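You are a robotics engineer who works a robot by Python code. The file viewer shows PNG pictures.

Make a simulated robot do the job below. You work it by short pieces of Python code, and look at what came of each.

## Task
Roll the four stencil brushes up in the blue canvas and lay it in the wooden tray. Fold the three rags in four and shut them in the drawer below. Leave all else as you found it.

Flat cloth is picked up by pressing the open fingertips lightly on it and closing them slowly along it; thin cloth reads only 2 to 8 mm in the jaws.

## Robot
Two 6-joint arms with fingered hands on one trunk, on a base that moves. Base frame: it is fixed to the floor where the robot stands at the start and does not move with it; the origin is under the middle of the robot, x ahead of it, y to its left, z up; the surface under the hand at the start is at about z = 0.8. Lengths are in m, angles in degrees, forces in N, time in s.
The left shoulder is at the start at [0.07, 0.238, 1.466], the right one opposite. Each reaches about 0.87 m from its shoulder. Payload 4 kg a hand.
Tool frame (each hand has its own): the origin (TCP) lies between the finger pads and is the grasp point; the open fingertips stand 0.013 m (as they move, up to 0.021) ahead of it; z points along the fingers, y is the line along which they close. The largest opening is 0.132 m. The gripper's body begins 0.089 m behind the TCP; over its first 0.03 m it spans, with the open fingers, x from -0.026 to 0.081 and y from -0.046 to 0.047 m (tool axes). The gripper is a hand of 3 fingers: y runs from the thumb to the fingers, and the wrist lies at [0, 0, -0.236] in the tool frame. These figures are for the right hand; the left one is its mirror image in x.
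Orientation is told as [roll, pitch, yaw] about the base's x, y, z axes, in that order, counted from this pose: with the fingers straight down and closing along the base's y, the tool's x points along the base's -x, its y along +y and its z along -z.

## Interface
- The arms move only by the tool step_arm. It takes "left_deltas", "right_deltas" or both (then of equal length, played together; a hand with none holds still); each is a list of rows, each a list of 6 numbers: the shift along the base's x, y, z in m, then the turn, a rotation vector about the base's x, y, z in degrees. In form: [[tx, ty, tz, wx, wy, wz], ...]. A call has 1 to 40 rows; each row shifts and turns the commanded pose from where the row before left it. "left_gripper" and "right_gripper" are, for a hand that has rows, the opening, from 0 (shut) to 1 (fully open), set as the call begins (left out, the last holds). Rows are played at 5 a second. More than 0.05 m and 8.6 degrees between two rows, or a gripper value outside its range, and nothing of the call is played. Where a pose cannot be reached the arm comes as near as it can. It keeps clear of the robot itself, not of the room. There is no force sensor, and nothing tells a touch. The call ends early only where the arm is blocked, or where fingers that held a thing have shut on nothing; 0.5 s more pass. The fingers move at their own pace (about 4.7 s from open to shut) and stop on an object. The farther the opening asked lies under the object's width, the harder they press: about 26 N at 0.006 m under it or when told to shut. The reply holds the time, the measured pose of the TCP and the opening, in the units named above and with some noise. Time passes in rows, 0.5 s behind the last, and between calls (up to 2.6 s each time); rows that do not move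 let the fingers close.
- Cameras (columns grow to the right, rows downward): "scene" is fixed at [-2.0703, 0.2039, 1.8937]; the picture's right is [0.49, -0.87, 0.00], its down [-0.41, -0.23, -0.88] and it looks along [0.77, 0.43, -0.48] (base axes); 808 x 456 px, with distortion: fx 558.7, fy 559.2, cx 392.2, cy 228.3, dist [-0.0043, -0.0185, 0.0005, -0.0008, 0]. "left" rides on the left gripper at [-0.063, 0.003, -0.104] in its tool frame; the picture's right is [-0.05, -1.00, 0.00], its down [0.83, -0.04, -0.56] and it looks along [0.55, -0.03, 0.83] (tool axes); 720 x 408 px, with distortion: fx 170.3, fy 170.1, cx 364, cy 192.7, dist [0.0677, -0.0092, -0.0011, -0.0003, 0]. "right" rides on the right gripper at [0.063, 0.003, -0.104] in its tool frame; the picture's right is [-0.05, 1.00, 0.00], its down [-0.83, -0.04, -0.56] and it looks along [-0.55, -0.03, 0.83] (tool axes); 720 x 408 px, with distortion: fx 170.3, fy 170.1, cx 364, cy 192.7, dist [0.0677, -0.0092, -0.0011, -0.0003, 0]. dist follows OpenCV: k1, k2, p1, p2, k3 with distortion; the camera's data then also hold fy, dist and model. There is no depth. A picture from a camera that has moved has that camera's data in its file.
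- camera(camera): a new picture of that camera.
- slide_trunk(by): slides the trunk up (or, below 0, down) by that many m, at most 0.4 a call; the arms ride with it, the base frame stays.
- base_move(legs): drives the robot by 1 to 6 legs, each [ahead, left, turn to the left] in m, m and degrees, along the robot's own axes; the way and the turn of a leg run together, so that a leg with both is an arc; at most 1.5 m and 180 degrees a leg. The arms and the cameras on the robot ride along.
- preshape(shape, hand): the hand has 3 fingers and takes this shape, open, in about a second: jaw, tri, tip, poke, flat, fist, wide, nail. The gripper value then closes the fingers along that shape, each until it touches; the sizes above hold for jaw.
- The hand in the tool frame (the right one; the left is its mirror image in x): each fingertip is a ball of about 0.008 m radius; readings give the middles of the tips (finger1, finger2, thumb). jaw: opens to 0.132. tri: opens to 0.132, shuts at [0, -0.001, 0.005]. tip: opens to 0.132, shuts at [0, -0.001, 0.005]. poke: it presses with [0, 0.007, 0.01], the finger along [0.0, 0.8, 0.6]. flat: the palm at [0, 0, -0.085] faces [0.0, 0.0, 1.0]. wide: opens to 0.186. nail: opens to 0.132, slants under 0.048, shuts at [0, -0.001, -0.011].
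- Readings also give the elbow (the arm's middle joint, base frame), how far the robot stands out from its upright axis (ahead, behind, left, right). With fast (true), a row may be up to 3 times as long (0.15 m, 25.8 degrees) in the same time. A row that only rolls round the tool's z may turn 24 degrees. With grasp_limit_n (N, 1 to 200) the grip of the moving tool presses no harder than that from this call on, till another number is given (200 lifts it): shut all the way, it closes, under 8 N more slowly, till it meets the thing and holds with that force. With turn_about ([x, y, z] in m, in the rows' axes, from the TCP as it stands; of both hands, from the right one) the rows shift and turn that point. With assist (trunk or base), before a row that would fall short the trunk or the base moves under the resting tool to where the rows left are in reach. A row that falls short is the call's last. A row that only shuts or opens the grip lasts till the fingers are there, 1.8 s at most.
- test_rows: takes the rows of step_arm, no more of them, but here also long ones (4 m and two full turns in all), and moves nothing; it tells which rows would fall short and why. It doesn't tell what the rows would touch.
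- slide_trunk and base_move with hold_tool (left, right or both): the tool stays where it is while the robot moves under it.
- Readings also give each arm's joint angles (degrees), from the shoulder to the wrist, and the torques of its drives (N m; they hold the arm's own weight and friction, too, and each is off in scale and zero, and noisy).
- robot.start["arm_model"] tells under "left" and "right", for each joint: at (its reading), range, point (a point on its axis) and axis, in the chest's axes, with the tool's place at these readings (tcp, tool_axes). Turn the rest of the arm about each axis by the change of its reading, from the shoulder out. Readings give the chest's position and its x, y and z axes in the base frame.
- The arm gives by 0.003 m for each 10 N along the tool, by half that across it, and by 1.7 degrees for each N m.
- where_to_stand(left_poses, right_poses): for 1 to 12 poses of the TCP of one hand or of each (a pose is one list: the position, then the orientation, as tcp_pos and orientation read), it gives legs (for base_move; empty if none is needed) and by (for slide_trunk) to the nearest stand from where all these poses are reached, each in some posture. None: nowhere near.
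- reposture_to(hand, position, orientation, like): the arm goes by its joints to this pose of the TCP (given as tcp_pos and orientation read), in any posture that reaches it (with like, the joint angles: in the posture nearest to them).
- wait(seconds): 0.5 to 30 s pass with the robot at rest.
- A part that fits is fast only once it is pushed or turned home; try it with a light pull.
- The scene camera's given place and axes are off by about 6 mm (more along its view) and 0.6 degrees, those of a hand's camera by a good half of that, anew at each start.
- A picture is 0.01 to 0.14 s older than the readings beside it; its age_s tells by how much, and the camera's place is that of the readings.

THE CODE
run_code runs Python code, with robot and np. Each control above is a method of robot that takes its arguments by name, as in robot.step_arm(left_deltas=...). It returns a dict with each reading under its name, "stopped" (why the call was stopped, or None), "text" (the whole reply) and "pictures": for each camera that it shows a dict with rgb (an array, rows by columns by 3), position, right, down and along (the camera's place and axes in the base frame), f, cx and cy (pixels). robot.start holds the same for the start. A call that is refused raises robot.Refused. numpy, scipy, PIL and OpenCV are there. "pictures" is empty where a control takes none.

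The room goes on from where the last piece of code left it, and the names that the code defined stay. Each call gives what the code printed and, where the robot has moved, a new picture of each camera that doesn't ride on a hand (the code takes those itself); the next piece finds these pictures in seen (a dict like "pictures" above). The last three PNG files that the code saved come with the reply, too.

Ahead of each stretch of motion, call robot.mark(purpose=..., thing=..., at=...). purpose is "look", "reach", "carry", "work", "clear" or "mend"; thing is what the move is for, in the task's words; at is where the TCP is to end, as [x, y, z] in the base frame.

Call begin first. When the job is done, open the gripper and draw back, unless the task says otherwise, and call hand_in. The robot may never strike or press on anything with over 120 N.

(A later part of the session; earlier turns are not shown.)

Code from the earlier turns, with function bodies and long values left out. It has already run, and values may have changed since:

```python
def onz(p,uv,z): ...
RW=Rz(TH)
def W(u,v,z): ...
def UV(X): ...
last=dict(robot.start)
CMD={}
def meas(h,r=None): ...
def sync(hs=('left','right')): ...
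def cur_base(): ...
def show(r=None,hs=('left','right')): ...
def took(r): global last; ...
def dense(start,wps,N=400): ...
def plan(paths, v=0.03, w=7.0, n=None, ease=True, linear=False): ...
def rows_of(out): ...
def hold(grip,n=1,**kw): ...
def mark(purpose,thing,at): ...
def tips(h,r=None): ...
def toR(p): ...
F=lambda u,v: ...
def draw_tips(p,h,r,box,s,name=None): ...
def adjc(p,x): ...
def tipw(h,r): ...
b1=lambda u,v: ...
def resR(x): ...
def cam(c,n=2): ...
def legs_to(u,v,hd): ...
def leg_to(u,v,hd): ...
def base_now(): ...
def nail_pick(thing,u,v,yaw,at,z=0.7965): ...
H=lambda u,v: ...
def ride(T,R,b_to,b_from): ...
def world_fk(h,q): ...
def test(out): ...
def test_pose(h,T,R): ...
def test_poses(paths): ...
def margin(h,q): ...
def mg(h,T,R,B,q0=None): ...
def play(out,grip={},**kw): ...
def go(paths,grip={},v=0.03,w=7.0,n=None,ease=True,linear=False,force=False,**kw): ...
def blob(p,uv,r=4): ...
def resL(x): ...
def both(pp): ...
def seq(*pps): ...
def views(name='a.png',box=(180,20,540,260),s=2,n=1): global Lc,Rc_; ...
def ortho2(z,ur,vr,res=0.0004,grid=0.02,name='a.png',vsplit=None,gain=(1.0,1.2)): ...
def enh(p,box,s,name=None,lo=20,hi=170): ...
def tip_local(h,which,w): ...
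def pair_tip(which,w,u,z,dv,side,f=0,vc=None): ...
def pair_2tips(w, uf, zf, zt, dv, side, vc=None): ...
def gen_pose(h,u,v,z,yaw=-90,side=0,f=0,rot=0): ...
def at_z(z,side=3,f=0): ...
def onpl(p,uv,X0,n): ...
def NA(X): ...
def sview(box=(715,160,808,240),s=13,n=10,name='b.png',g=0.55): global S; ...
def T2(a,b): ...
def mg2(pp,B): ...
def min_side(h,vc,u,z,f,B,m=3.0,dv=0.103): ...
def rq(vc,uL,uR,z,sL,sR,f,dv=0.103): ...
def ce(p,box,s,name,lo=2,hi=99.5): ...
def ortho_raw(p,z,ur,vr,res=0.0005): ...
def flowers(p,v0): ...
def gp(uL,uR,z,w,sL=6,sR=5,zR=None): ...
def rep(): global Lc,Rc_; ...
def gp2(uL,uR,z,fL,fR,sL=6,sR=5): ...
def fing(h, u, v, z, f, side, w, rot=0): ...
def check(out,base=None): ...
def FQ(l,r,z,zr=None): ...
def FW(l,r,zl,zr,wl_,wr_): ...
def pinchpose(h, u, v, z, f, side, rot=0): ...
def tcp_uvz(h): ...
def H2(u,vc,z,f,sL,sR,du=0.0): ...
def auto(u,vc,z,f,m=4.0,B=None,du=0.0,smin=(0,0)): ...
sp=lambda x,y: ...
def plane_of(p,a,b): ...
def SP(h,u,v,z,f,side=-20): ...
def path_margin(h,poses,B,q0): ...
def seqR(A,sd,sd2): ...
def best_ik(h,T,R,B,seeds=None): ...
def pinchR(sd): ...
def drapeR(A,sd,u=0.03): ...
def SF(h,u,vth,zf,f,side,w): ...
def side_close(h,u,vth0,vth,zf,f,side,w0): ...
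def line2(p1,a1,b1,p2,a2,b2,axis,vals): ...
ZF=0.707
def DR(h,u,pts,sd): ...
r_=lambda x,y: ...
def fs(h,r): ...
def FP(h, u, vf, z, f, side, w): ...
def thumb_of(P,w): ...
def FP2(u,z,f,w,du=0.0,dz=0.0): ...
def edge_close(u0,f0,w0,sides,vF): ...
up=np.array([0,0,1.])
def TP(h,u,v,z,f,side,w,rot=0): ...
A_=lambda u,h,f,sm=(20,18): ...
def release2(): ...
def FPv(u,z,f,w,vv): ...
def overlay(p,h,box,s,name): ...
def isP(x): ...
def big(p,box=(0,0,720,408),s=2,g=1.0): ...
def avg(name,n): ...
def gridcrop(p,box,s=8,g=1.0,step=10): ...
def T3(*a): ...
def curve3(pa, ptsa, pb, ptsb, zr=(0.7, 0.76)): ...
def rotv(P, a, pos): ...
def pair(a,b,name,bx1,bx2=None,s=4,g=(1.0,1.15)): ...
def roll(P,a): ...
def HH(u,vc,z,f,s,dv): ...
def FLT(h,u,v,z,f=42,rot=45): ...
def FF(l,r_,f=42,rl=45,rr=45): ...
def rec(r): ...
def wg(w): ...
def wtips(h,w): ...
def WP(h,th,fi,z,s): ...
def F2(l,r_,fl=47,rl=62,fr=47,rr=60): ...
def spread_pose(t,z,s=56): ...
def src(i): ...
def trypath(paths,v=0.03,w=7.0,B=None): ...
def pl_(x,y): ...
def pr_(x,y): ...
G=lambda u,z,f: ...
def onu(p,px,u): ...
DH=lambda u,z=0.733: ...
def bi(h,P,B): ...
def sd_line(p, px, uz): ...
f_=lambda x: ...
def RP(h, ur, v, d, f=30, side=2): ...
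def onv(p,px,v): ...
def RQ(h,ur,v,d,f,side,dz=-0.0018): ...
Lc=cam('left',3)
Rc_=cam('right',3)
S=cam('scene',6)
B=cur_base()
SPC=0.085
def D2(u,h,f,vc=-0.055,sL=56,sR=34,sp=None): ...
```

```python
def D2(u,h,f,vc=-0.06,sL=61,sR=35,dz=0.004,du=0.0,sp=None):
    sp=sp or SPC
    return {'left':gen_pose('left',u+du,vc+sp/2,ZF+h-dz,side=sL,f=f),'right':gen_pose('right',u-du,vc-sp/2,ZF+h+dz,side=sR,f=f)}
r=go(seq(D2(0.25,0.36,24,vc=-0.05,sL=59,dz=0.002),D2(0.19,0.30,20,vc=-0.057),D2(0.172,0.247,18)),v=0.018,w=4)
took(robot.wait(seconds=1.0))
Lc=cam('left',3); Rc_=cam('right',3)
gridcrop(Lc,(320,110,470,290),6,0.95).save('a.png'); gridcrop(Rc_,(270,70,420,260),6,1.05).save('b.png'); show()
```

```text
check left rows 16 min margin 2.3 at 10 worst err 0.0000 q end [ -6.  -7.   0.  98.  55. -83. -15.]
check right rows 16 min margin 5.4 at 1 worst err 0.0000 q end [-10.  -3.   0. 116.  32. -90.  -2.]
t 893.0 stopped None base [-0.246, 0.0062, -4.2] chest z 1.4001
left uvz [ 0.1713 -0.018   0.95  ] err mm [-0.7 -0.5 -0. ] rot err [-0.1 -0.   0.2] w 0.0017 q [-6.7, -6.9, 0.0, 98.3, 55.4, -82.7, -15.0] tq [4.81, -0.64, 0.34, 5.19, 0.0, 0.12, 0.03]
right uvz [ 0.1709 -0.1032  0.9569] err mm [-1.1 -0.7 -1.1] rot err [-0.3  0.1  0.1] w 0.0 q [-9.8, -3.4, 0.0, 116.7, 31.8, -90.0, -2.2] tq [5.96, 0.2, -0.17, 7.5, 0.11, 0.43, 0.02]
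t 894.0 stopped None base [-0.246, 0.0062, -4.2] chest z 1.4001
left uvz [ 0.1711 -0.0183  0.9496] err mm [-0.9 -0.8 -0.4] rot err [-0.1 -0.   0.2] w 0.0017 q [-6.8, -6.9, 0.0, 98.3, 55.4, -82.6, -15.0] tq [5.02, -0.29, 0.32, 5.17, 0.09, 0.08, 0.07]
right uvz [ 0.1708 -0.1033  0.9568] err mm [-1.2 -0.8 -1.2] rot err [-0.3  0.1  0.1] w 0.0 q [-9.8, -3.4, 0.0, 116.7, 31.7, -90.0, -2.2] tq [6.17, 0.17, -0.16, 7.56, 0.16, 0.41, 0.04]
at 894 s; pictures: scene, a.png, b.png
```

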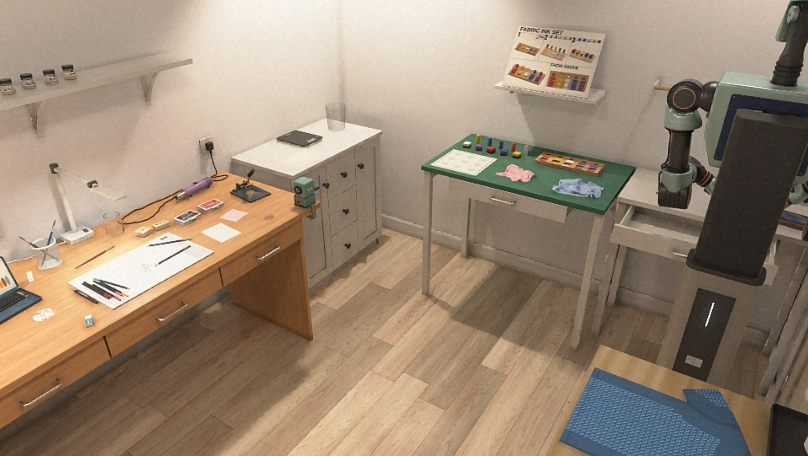

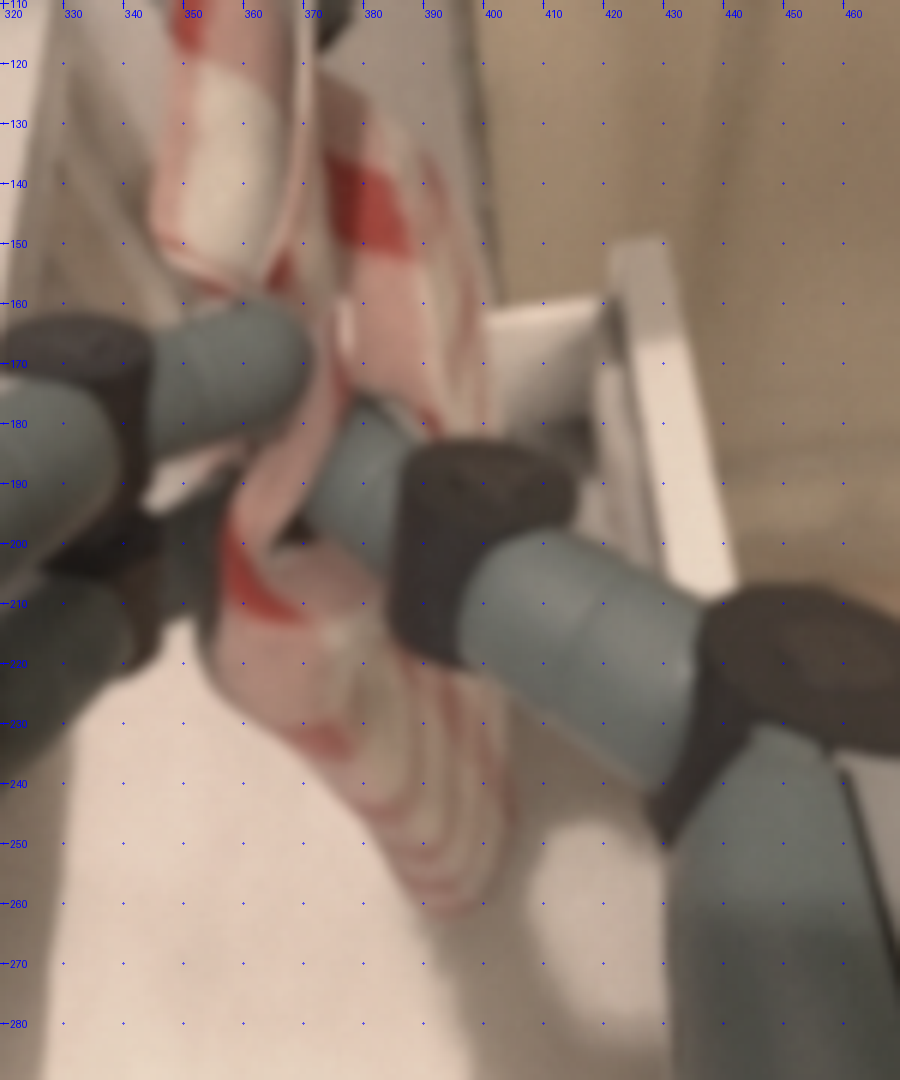

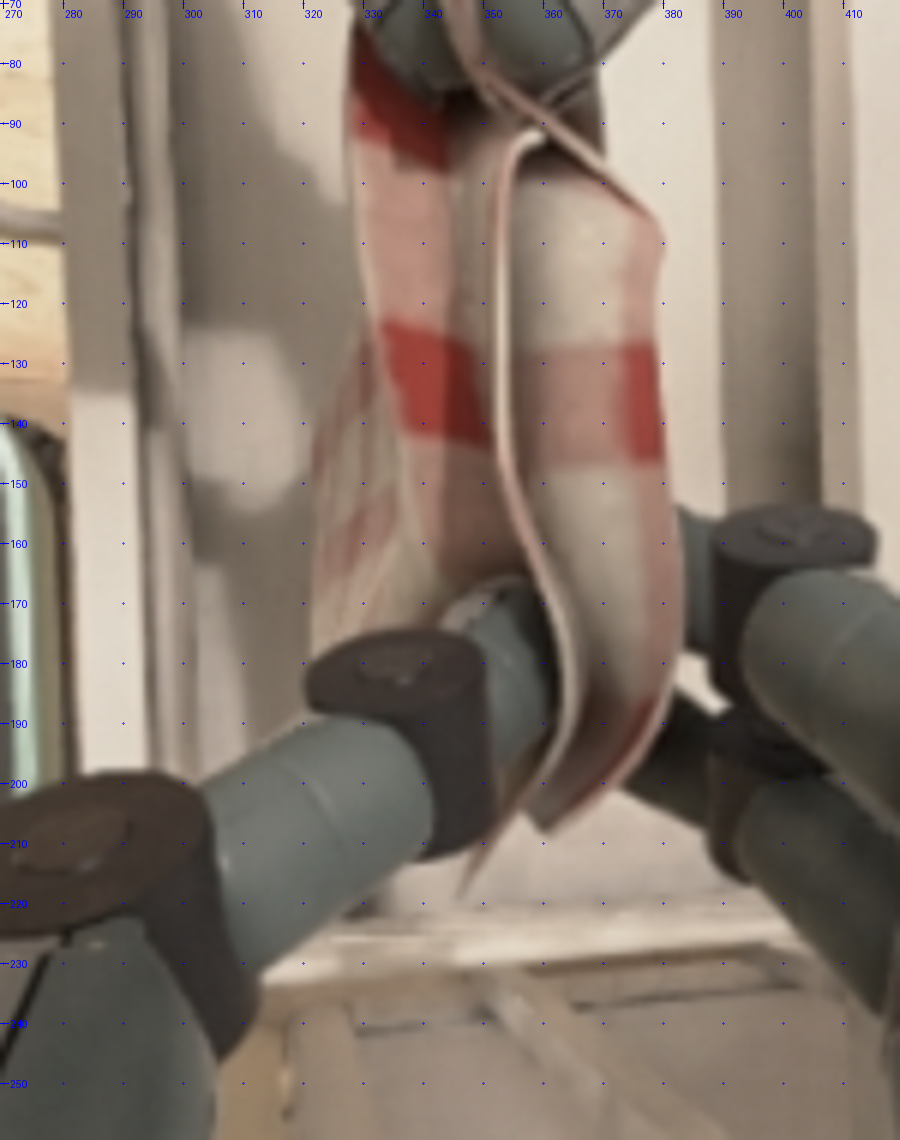

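```python
for z in (0.715,0.73): print(z,'R',[UV(onz(Rc_,px,z)).round(3).tolist() for px in ((322,142),(321,150),(321,175))],'L',[UV(onz(Lc,px,z)).round(3).tolist() for px in ((405,245),(395,262),(401,180))])
SPC=0.082
mark('work','red checked rag',W(0.187,-0.06,0.743))
r=go(seq(D2(0.174,0.229,18),D2(0.19,0.211,18),D2(0.232,0.176,18),D2(0.27,0.139,18),D2(0.286,0.122,18)),v=0.012,w=4)
Lc=cam('left',3); Rc_=cam('right',3)
gridcrop(Lc,(320,110,520,330),4.5,0.95).save('a.png'); gridcrop(Rc_,(220,60,420,280),4.5,1.05).save('b.png')
```

```text
0.715 R [[0.157, -0.001, 0.715], [0.154, -0.017, 0.715], [0.152, -0.068, 0.715]] L [[0.158, -0.022, 0.715], [0.178, 0.007, 0.715], [0.155, -0.163, 0.715]]
0.73 R [[0.156, -0.006, 0.73], [0.153, -0.021, 0.73], [0.152, -0.07, 0.73]] L [[0.157, -0.019, 0.73], [0.176, 0.009, 0.73], [0.154, -0.154, 0.73]]
check left rows 17 min margin 2.7 at 0 worst err 0.0001 q end [ 29.  -4.   0.  26.  69. -64. -47.]
check right rows 17 min margin 8.4 at 1 worst err 0.0001 q end [ 11.  -2.   0.  70.  36. -68. -15.]
t 897.9 stopped None base [-0.246, 0.0062, -4.2] chest z 1.4001
left uvz [ 0.2859 -0.0189  0.8246] err mm [-0.1  0.1 -0.4] rot err [-0.1  0.1  0.1] w 0.0017 q [27.3, -3.5, 0.0, 30.1, 68.6, -65.0, -45.7] tq [12.33, 0.07, 0.3, 3.91, 0.43, -0.04, 0.05]
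right uvz [ 0.2857 -0.1019  0.8327] err mm [-0.3 -0.9 -0.3] rot err [-0.3 -0.   0. ] w 0.0 q [11.0, -1.7, 0.0, 71.2, 35.9, -68.7, -15.3] tq [10.98, 0.25, -0.14, 7.47, 0.31, 0.33, 0.08]
at 898 s; pictures: scene, a.png, b.png
```

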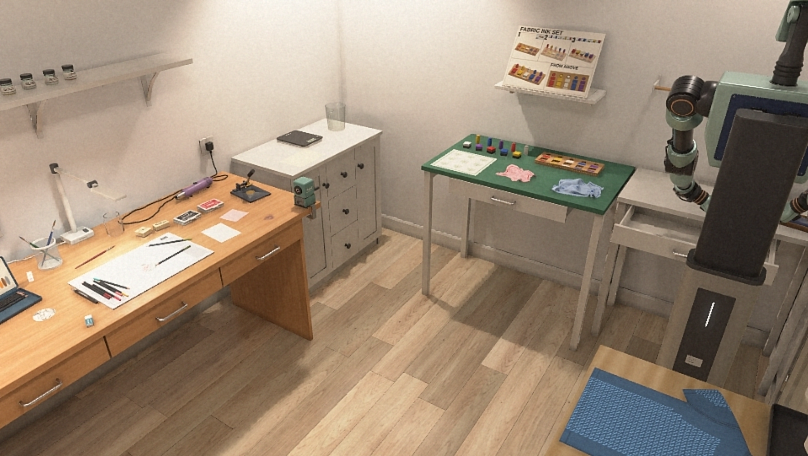

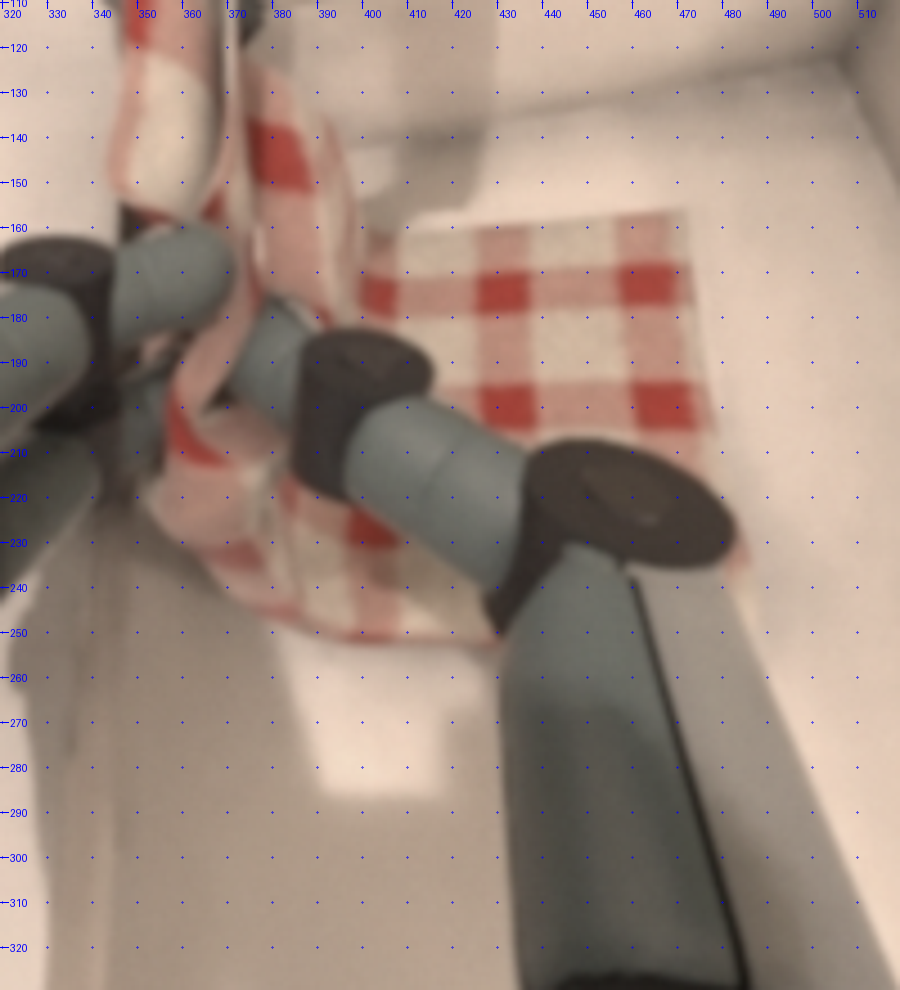

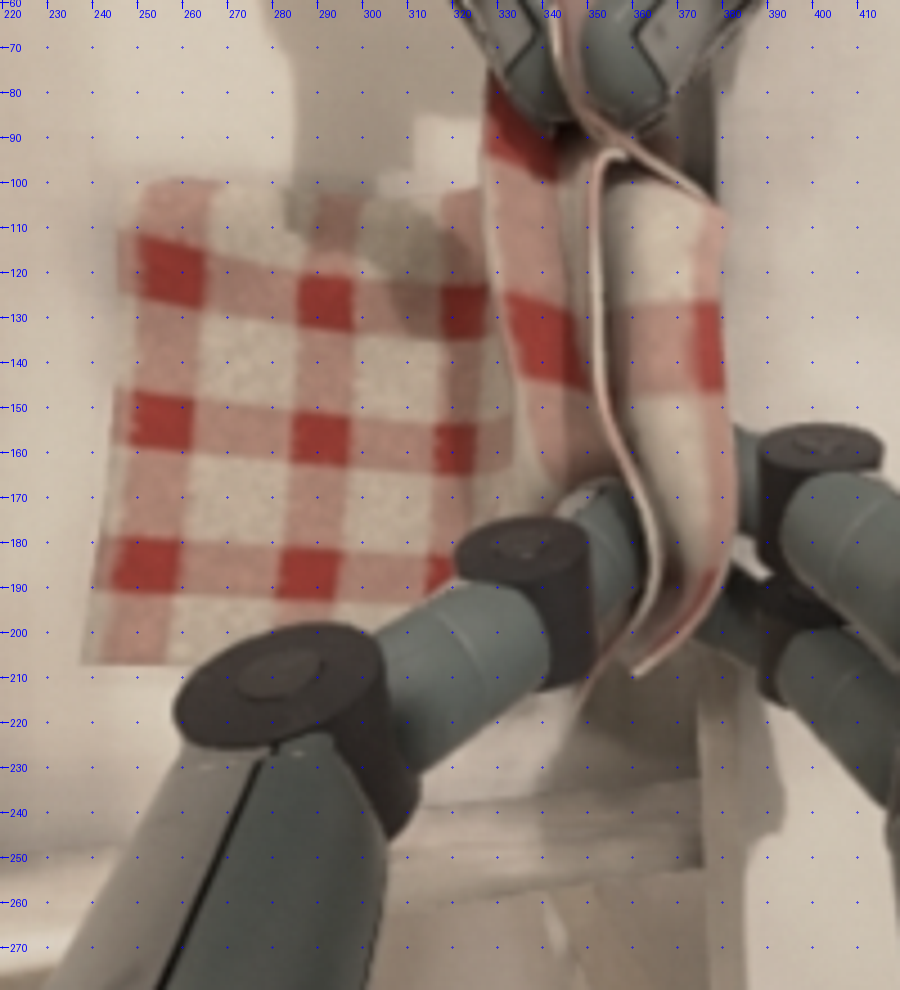

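```python
print('hem corner',T3((Lc,(472,155.5)),(Rc_,(237.5,207))))
print('sq a',T3((Lc,(463.5,172.5)),(Rc_,(251.5,185.5))),'sq b',T3((Lc,(431.5,174.5)),(Rc_,(288,187))),'sq c',T3((Lc,(467.5,200)),(Rc_,(255,153))))
print('crease corner',UV(onz(Rc_,(247,101),0.714)),UV(onz(Lc,(400,252),0.714)))
T,R=meas('right')
print('top corners (R cam) at z of pinch',[UV(onz(Rc_,px,z)).round(3).tolist() for px,z in (((346,220),0.825),((360,209.5),0.833))])
print(tips('left'),tips('right'))
ortho2(0.713,(0.11,0.33),(-0.18,0.06),0.00035,0.02,'a.png',gain=(1.0,1.1))
```

```text
hem corner (array([ 0.1675, -0.1199,  0.7047]), [[1.2, -0.3], [1.4, -0.0]])
sq a (array([ 0.1824, -0.0945,  0.7046]), [[1.5, -0.3], [1.7, 0.1]]) sq b (array([ 0.2219, -0.097 ,  0.7051]), [[0.9, -0.2], [1.0, 0.0]]) sq c (array([ 0.1868, -0.0544,  0.7045]), [[1.3, -0.2], [1.3, 0.2]])
crease corner [0.183  0.0036 0.714 ] [0.273  0.0083 0.714 ]
top corners (R cam) at z of pinch [[0.274, -0.129, 0.825], [0.283, -0.122, 0.833]]
[[ 0.2863 -0.0284  0.8334]
 [ 0.2932 -0.018   0.8131]
 [ 0.2761 -0.021   0.8209]] [[ 0.2926 -0.088   0.8362]
 [ 0.2968 -0.108   0.8241]
 [ 0.2821 -0.0989  0.8273]]
at 898 s; pictures: a.png
```

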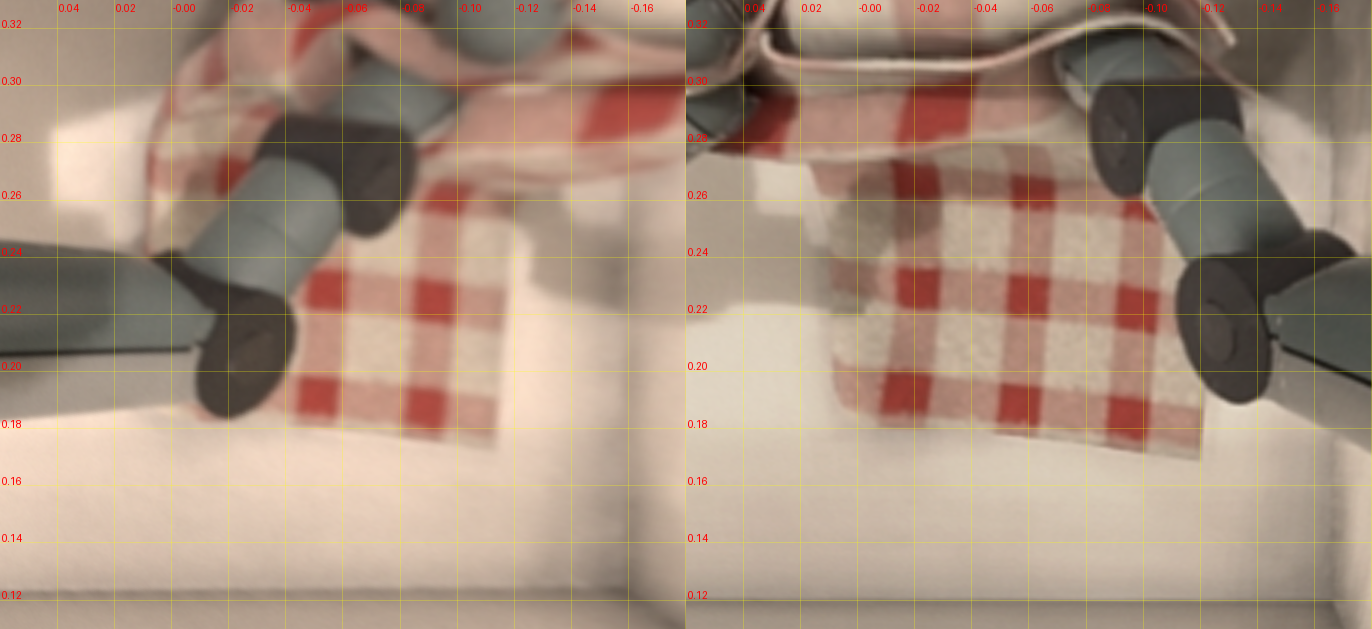

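```python
r=go(seq(D2(0.263,0.107,17,vc=-0.058,du=0.002,dz=0.003),D2(0.226,0.073,15,vc=-0.055,du=0.005,dz=0.001,sL=58),D2(0.195,0.038,12,vc=-0.053,du=0.007,dz=0.0,sL=56,sR=34)),v=0.012,w=4)
print(tips('left'),tips('right'))
Lc=cam('left',3); Rc_=cam('right',3)
pair(Lc,Rc_,'a.png',(230,40,500,300),(260,20,530,280),s=3,g=(1.0,1.1))
ortho2(0.718,(0.11,0.33),(-0.18,0.06),0.00035,0.02,'b.png',gain=(1.0,1.1))
```

```text
check left rows 14 min margin 5.6 at 11 worst err 0.0001 q end [ 21.  -4.   0.  26.  67. -59. -49.]
check right rows 14 min margin 8.9 at 13 worst err 0.0001 q end [  2.  -3.   0.  66.  36. -62. -19.]
t 901.2 stopped None base [-0.246, 0.0062, -4.2] chest z 1.4001
left uvz [ 0.2013 -0.012   0.7446] err mm [-0.7 -0.  -0.4] rot err [-0.2 -0.2  0.1] w 0.0017 q [19.0, -3.8, 0.0, 28.8, 66.4, -59.7, -47.9] tq [10.43, -0.55, 0.32, 3.52, 0.5, -0.09, 0.05]
right uvz [ 0.1874 -0.094   0.7452] err mm [-0.6 -0.   0.2] rot err [ 0.3 -0.1 -0. ] w 0.0 q [1.5, -2.8, 0.0, 66.9, 36.3, -62.0, -19.8] tq [7.98, -0.34, -0.11, 5.73, 0.24, 0.01, 0.04]
[[ 0.2027 -0.0222  0.7525]
 [ 0.2074 -0.01    0.7325]
 [ 0.1911 -0.0141  0.7418]] [[ 0.1946 -0.0801  0.7479]
 [ 0.1974 -0.1003  0.7356]
 [ 0.1833 -0.0911  0.7401]]
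at 901 s; pictures: scene, a.png, b.png
```

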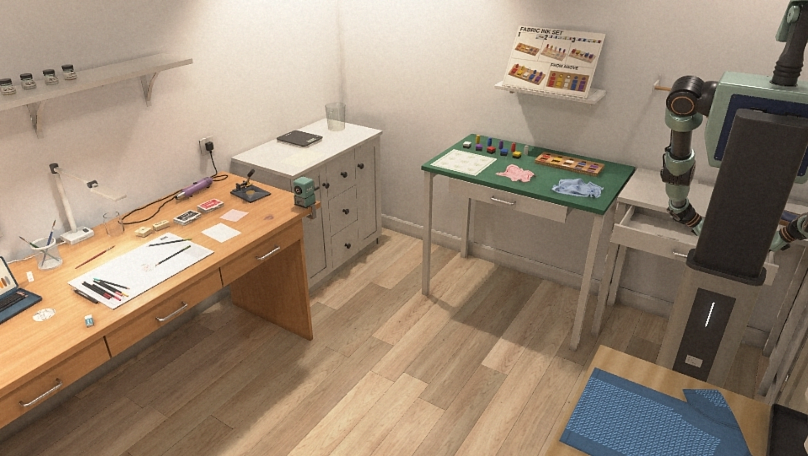

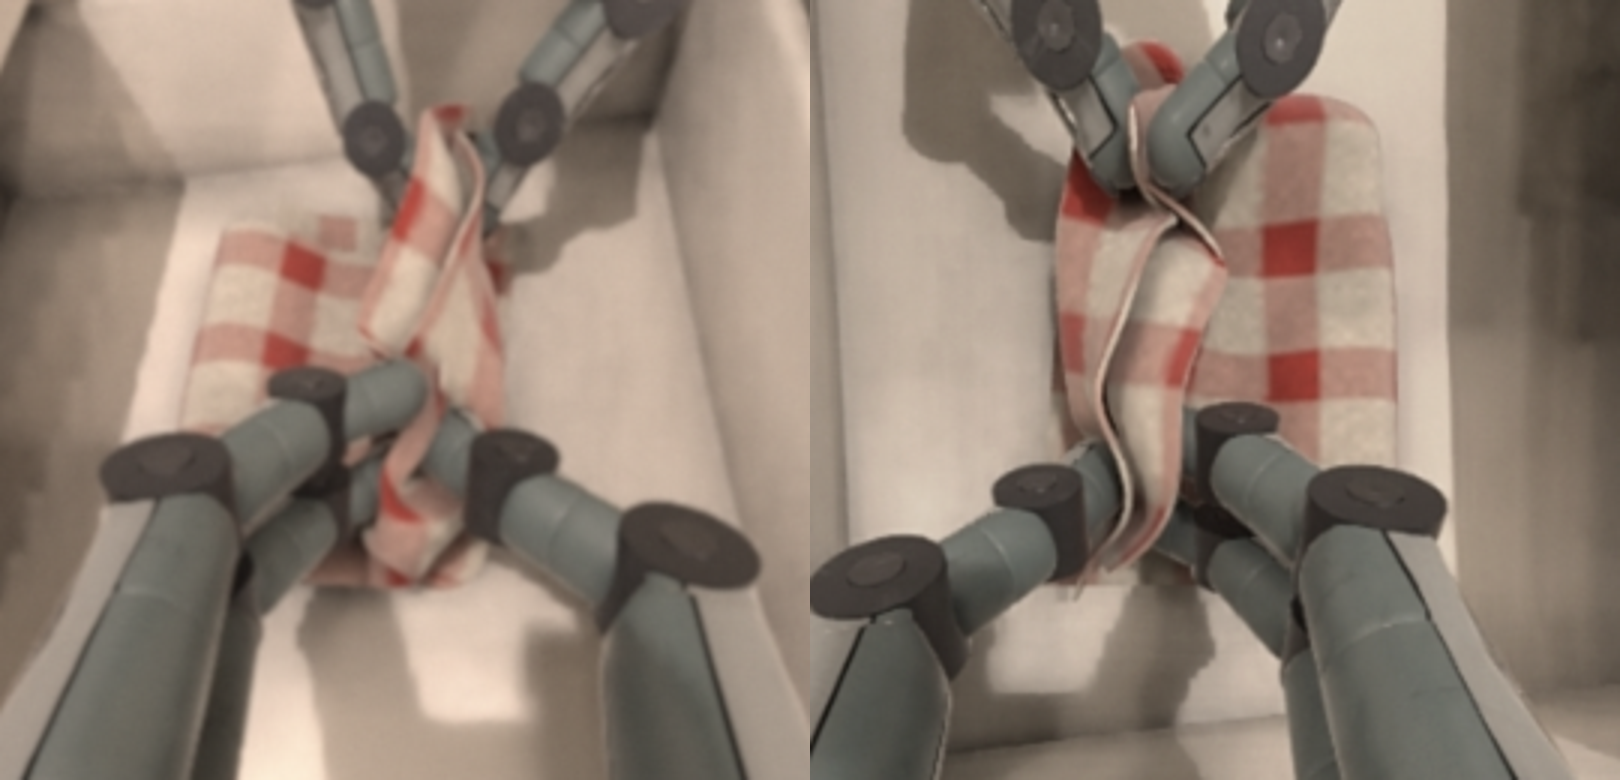

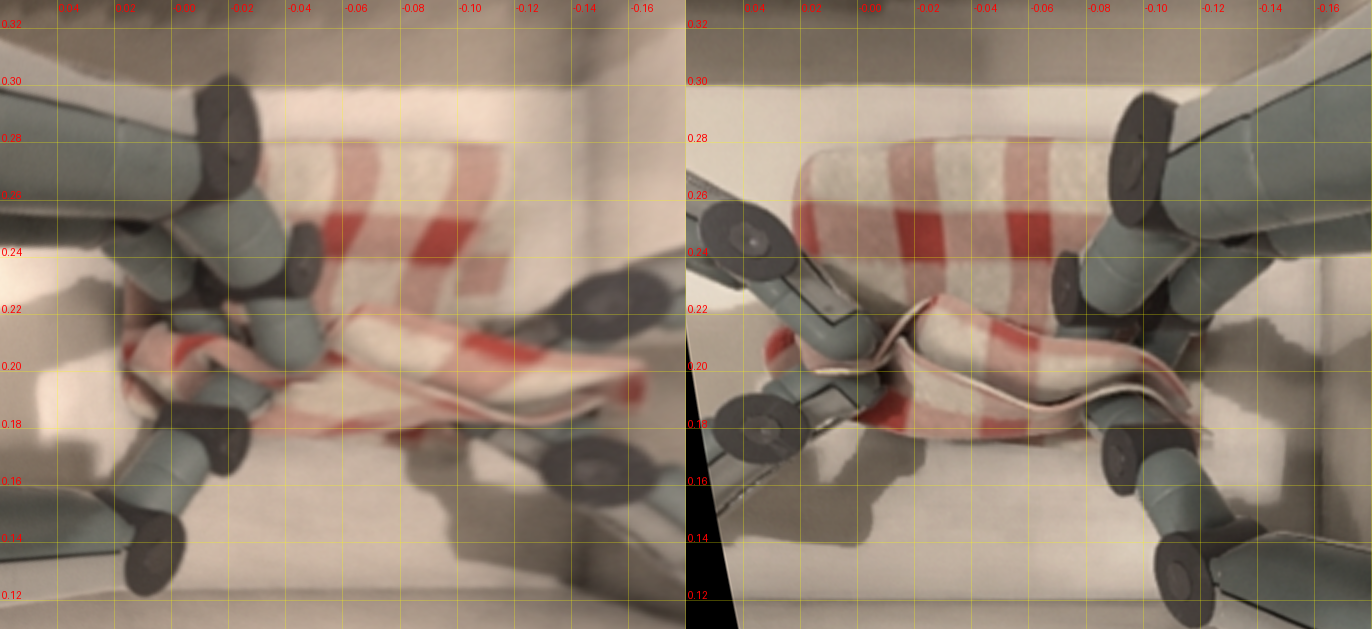

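```python
mark('clear','red checked rag',W(0.19,-0.05,0.88))
out={h:[(CMD[h][0]-0.0008*k*W(1,0,0),CMD[h][1]) for k in (1,2,3,4)] for h in ('left','right')}
r=play(out,{'left':0.022,'right':0.022}); show(r)
La1=cam('left',2); Ra1=cam('right',2)
P={h:(CMD[h][0]-0.05*CMD[h][1][:,2]+0.008*up+0.004*W(1,0,0),CMD[h][1]) for h in ('left','right')}
r=go(seq(P,D2(0.21,0.16,24,vc=-0.045,du=0,dz=0,sL=48,sR=26,sp=0.20)),v=0.016,w=4)
Lc=cam('left',4); Rc_=cam('right',4)
pair(La1,Ra1,'c.png',(230,40,500,300),(260,20,530,280),s=3,g=(1.0,1.1))
pair(Lc,Rc_,'a.png',(290,60,470,240),(270,40,450,220),s=4.4,g=(1.0,1.1))
ortho2(0.718,(0.11,0.33),(-0.18,0.06),0.00035,0.02,'b.png',gain=(1.0,1.1))
```

```text
t 903.6 stopped None base [-0.246, 0.0062, -4.2] chest z 1.4001
left uvz [ 0.1989 -0.0113  0.7443] err mm [ 0.1  0.7 -0.7] rot err [-0.1 -0.3  0.2] w 0.0238 q [18.0, -3.8, 0.0, 30.4, 66.0, -59.9, -47.2] tq [9.51, -1.17, 0.33, 3.92, 0.67, -0.46, 0.03]
right uvz [ 0.1846 -0.0934  0.7442] err mm [-0.2  0.6 -0.8] rot err [ 0.3 -0.1  0.1] w 0.0227 q [1.0, -2.9, 0.0, 67.2, 36.3, -62.0, -19.9] tq [7.97, -1.25, -0.21, 6.04, 0.47, 0.03, 0.02]
check left rows 12 min margin 5.9 at 0 worst err 0.0000 q end [ -3.   1.   0.  86.  53. -70. -24.]
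check right rows 12 min margin 9.1 at 0 worst err 0.0000 q end [ -9.  -0.   0. 101.  28. -70. -10.]
t 907.0 stopped None base [-0.246, 0.0062, -4.2] chest z 1.4001
left uvz [0.2101 0.0565 0.8657] err mm [ 0.1  1.5 -1.3] rot err [-0.1  0.2 -0.2] w 0.0238 q [-3.6, 1.1, 0.0, 86.7, 53.5, -70.0, -23.9] tq [6.94, 0.43, 0.33, 5.36, 0.8, 0.07, 0.05]
right uvz [ 0.2106 -0.1445  0.8665] err mm [ 0.6  0.5 -0.5] rot err [-0.   0.1  0.2] w 0.0227 q [-8.4, -0.3, 0.0, 100.7, 27.4, -70.9, -10.3] tq [5.97, 0.0, -0.25, 6.88, 0.44, 0.3, 0.04]
at 907 s; pictures: scene, c.png, a.png, b.png
```

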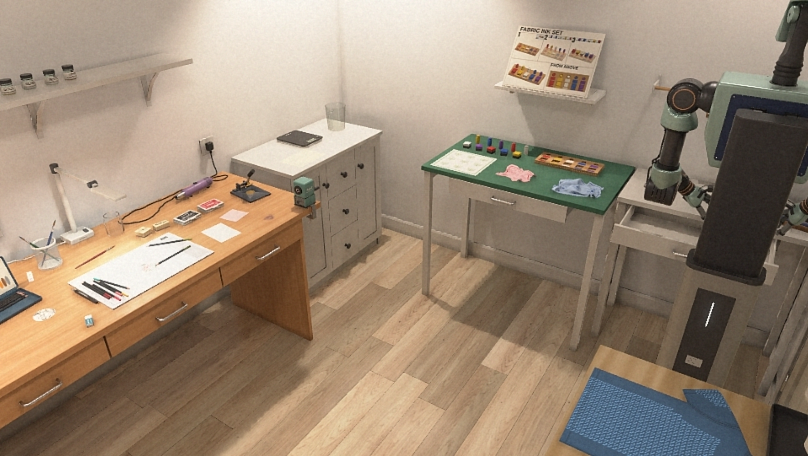

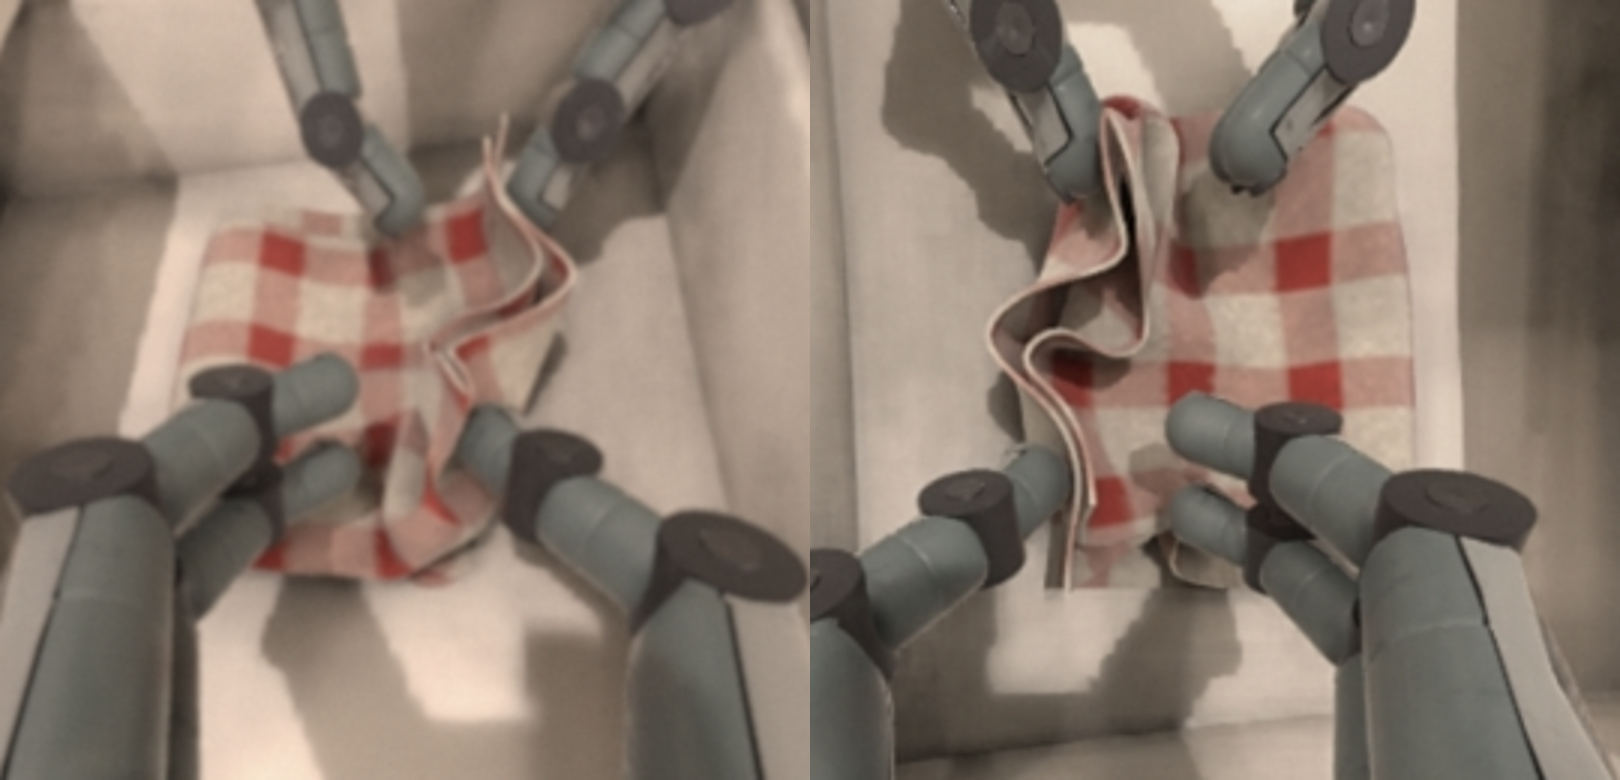

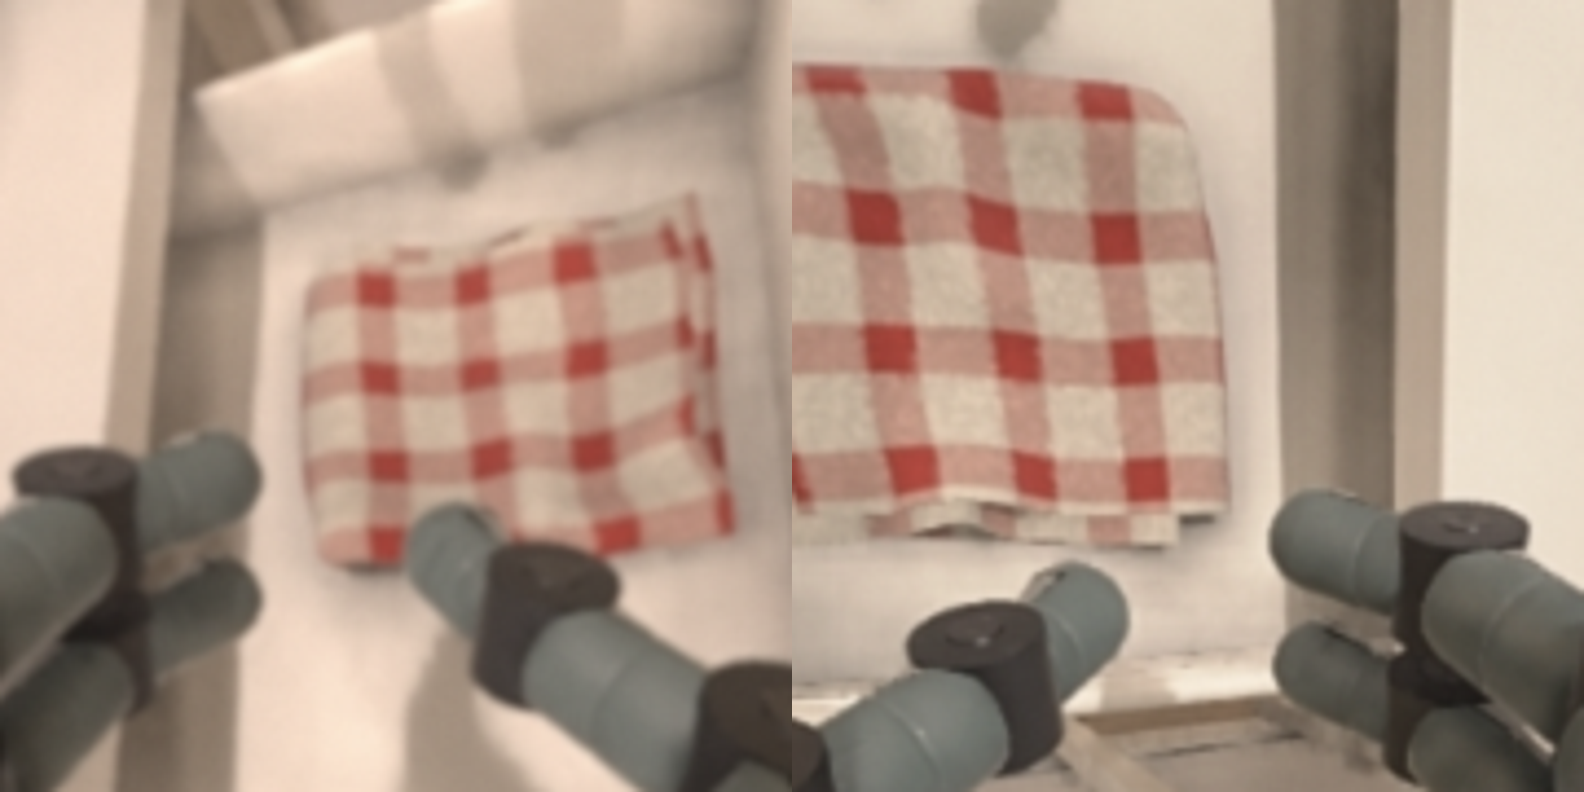

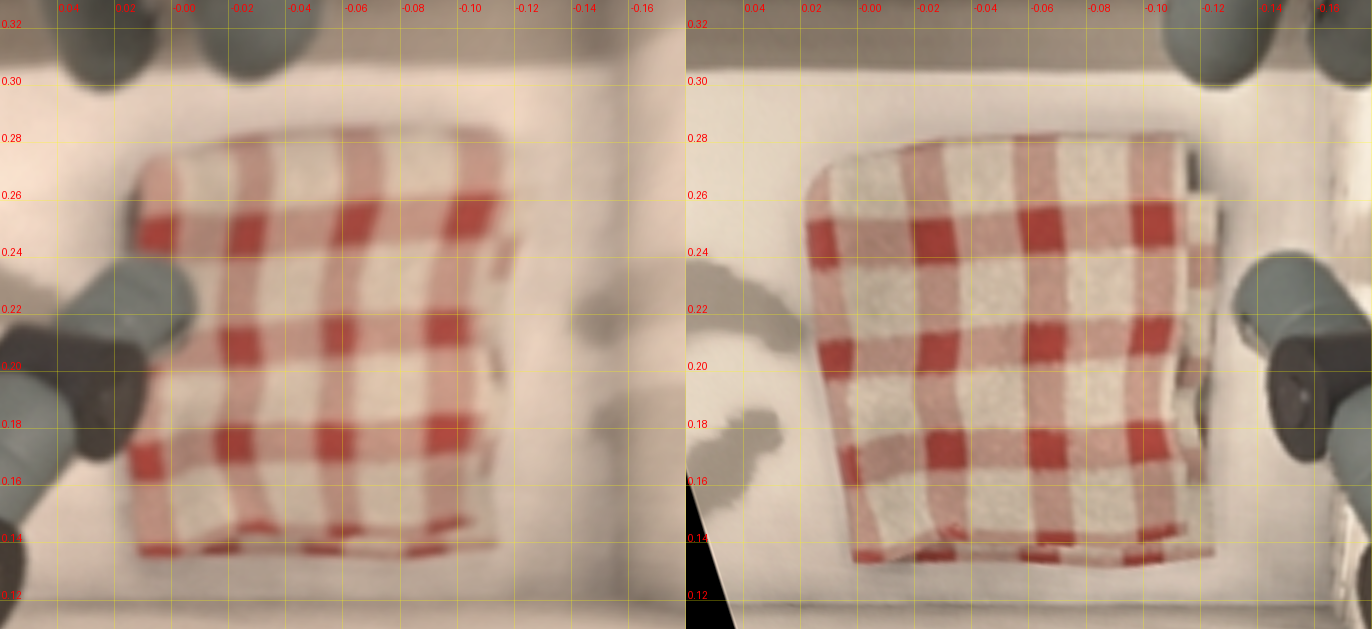

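```python
def pa(x,y): return (290+x/4.4-0.39,60+y/4.4-0.39)
def pb(x,y): return (270+(x-792)/4.4-0.39,40+y/4.4-0.39)
for nm,a,b in [('r1c1',(376,287),(1147,478)),('r2c1',(380,378),(1134,360)),('r3c1',(388,465),(1116,238)),('r2c2',(478,374),(1017,355)),('r3c2',(491,457),(995,222)),('r2c3',(586,358),(890,348)),('r3c3',(592,452),(874,215)),('r1c3',(573,262),(912,468))]:
    print(nm,T3((Lc,pa(*a)),(Rc_,pb(*b))))
gridcrop(Rc_,(240,40,400,180),7,1.1).save('a.png')
```

```text
r1c1 (array([ 0.2521, -0.1031,  0.7206]), [[0.6, -0.0], [0.7, -0.0]])
r2c1 (array([ 0.2504, -0.0638,  0.7182]), [[0.6, -0.0], [0.6, -0.0]])
r3c1 (array([ 0.2465, -0.0265,  0.7182]), [[0.6, -0.0], [0.6, -0.0]])
r2c2 (array([ 0.2129, -0.063 ,  0.7103]), [[0.9, -0.1], [1.0, 0.0]])
r3c2 (array([ 0.2082, -0.0258,  0.7153]), [[0.6, -0.0], [0.7, 0.0]])
r2c3 (array([ 0.1743, -0.0635,  0.7078]), [[0.9, -0.1], [1.0, 0.1]])
r3c3 (array([ 0.1739, -0.0261,  0.7081]), [[0.8, -0.1], [0.9, 0.1]])
r1c3 (array([ 0.177 , -0.1004,  0.7133]), [[1.0, -0.2], [1.2, 0.0]])
at 907 s; pictures: a.png
```

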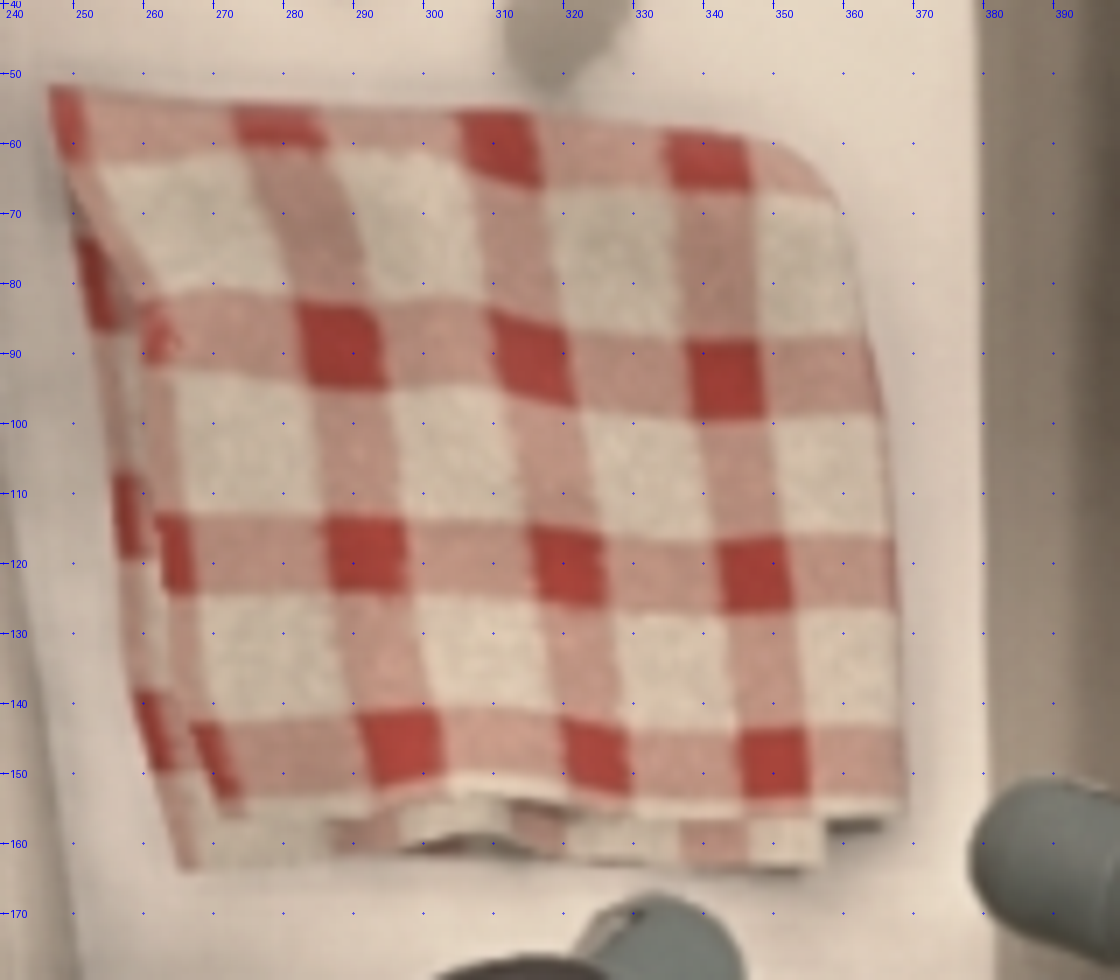

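```python
ZF=0.702
def TIP(h,u,v,zb,f=20,side=52):
    # outer fingertip's lowest point at (u,v,zb), jaw shut
    _,R=gen_pose(h,0,0,0,side=side,f=f); off=RW.T@R@np.array([0.012 if h=='left' else -0.012,0.004,0.005])
    return (W(u-off[0],v-off[1],zb+0.008-off[2]),R)
mark('mend','red checked rag: top half lies 4 cm too far',W(0.265,-0.05,0.73))
R0p=Rc_
r=go({'left':[TIP('left',0.222,-0.035,0.76),TIP('left',0.226,-0.05,0.728),TIP('left',0.226,-0.05,0.7105)]},{'left':0.0},v=0.018,w=4); print(tips('left'))
Ra1=cam('right',3)
r=go({'left':[TIP('left',0.246,-0.05,0.7105)]},v=0.004,ease=False); print(tips('left'))
Rc_=cam('right',3); Lc=cam('left',3)
pair(Ra1,Rc_,'a.png',(240,30,400,180),s=5,g=(1.1,1.1)); big(Lc,(230,60,560,300),3.5).save('b.png')
```

```text
check left rows 13 min margin 0.6 at 9 worst err 0.0029 q end [ 27.  -9.   0.  11.  73. -46. -65.]
Traceback (most recent call last):
  File "code369", line 8, in <module>
    r=go({'left':[TIP('left',0.222,-0.035,0.76),TIP('left',0.226,-0.05,0.728),TIP('left',0.226,-0.05,0.7105)]},{'left':0.0},v=0.018,w=4); print(tips('left'))
  File "code41", line 22, in go
    out=plan(paths,v,w,n,ease,linear); check(out)
                                       ~~~~~^^^^^
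  File "code110", line 10, in check
    if mmin<99: raise RuntimeError('margin too small')
                ^^^^^^^^^^^^^^^^^^^^^^^^^^^^^^^^^^^^^^
RuntimeError: margin too small
at 907 s; pictures: none, as the robot has not moved
```

```python
TR_=lambda u,v,zb: TIP('right',u,v,zb,f=22,side=42)
La0=Lc
r=go({'right':[TR_(0.222,-0.08,0.765),TR_(0.226,-0.055,0.728),TR_(0.226,-0.055,0.7105)]},{'right':0.0},v=0.018,w=4); print(tips('right'))
La1=cam('left',3)
r=go({'right':[TR_(0.246,-0.055,0.7105)]},v=0.004,ease=False); print(tips('right'))
Rc_=cam('right',3); Lc=cam('left',3)
pair(La1,Lc,'a.png',(330,80,480,210),s=5.3,g=(1.0,1.0)); big(Rc_,(180,40,520,280),3.5,1.1).save('b.png')
```

```text
check right rows 12 min margin 7.1 at 9 worst err 0.0001 q end [  9.  -4.   0.  47.  53. -50. -42.]
t 909.8 stopped None base [-0.246, 0.0062, -4.2] chest z 1.4001
right uvz [ 0.218  -0.0487  0.7274] err mm [ 0.1  0.7 -0.5] rot err [ 0.1  0.2 -0.1] w 0.0 q [9.1, -4.4, 0.0, 47.5, 53.2, -49.9, -42.0] tq [8.92, -1.83, -0.08, 5.72, 0.43, -0.15, 0.07]
[[ 0.2203 -0.0366  0.7325]
 [ 0.2262 -0.0538  0.7183]
 [ 0.2152 -0.0465  0.7235]]
check right rows 5 min margin 7.4 at 0 worst err 0.0001 q end [ 14.  -4.   0.  40.  55. -48. -44.]
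t 911.5 stopped None base [-0.246, 0.0062, -4.2] chest z 1.4001
right uvz [ 0.2385 -0.0486  0.7269] err mm [ 0.6  0.9 -1. ] rot err [ 0.1  0.3 -0. ] w 0.0 q [14.3, -4.3, 0.0, 40.1, 54.9, -48.6, -44.0] tq [9.99, -1.9, -0.15, 5.17, 0.57, -0.12, 0.0]
[[ 0.2394 -0.0367  0.7327]
 [ 0.2453 -0.0545  0.7177]
 [ 0.2374 -0.047   0.7252]]
at 912 s; pictures: scene, a.png, b.png
```

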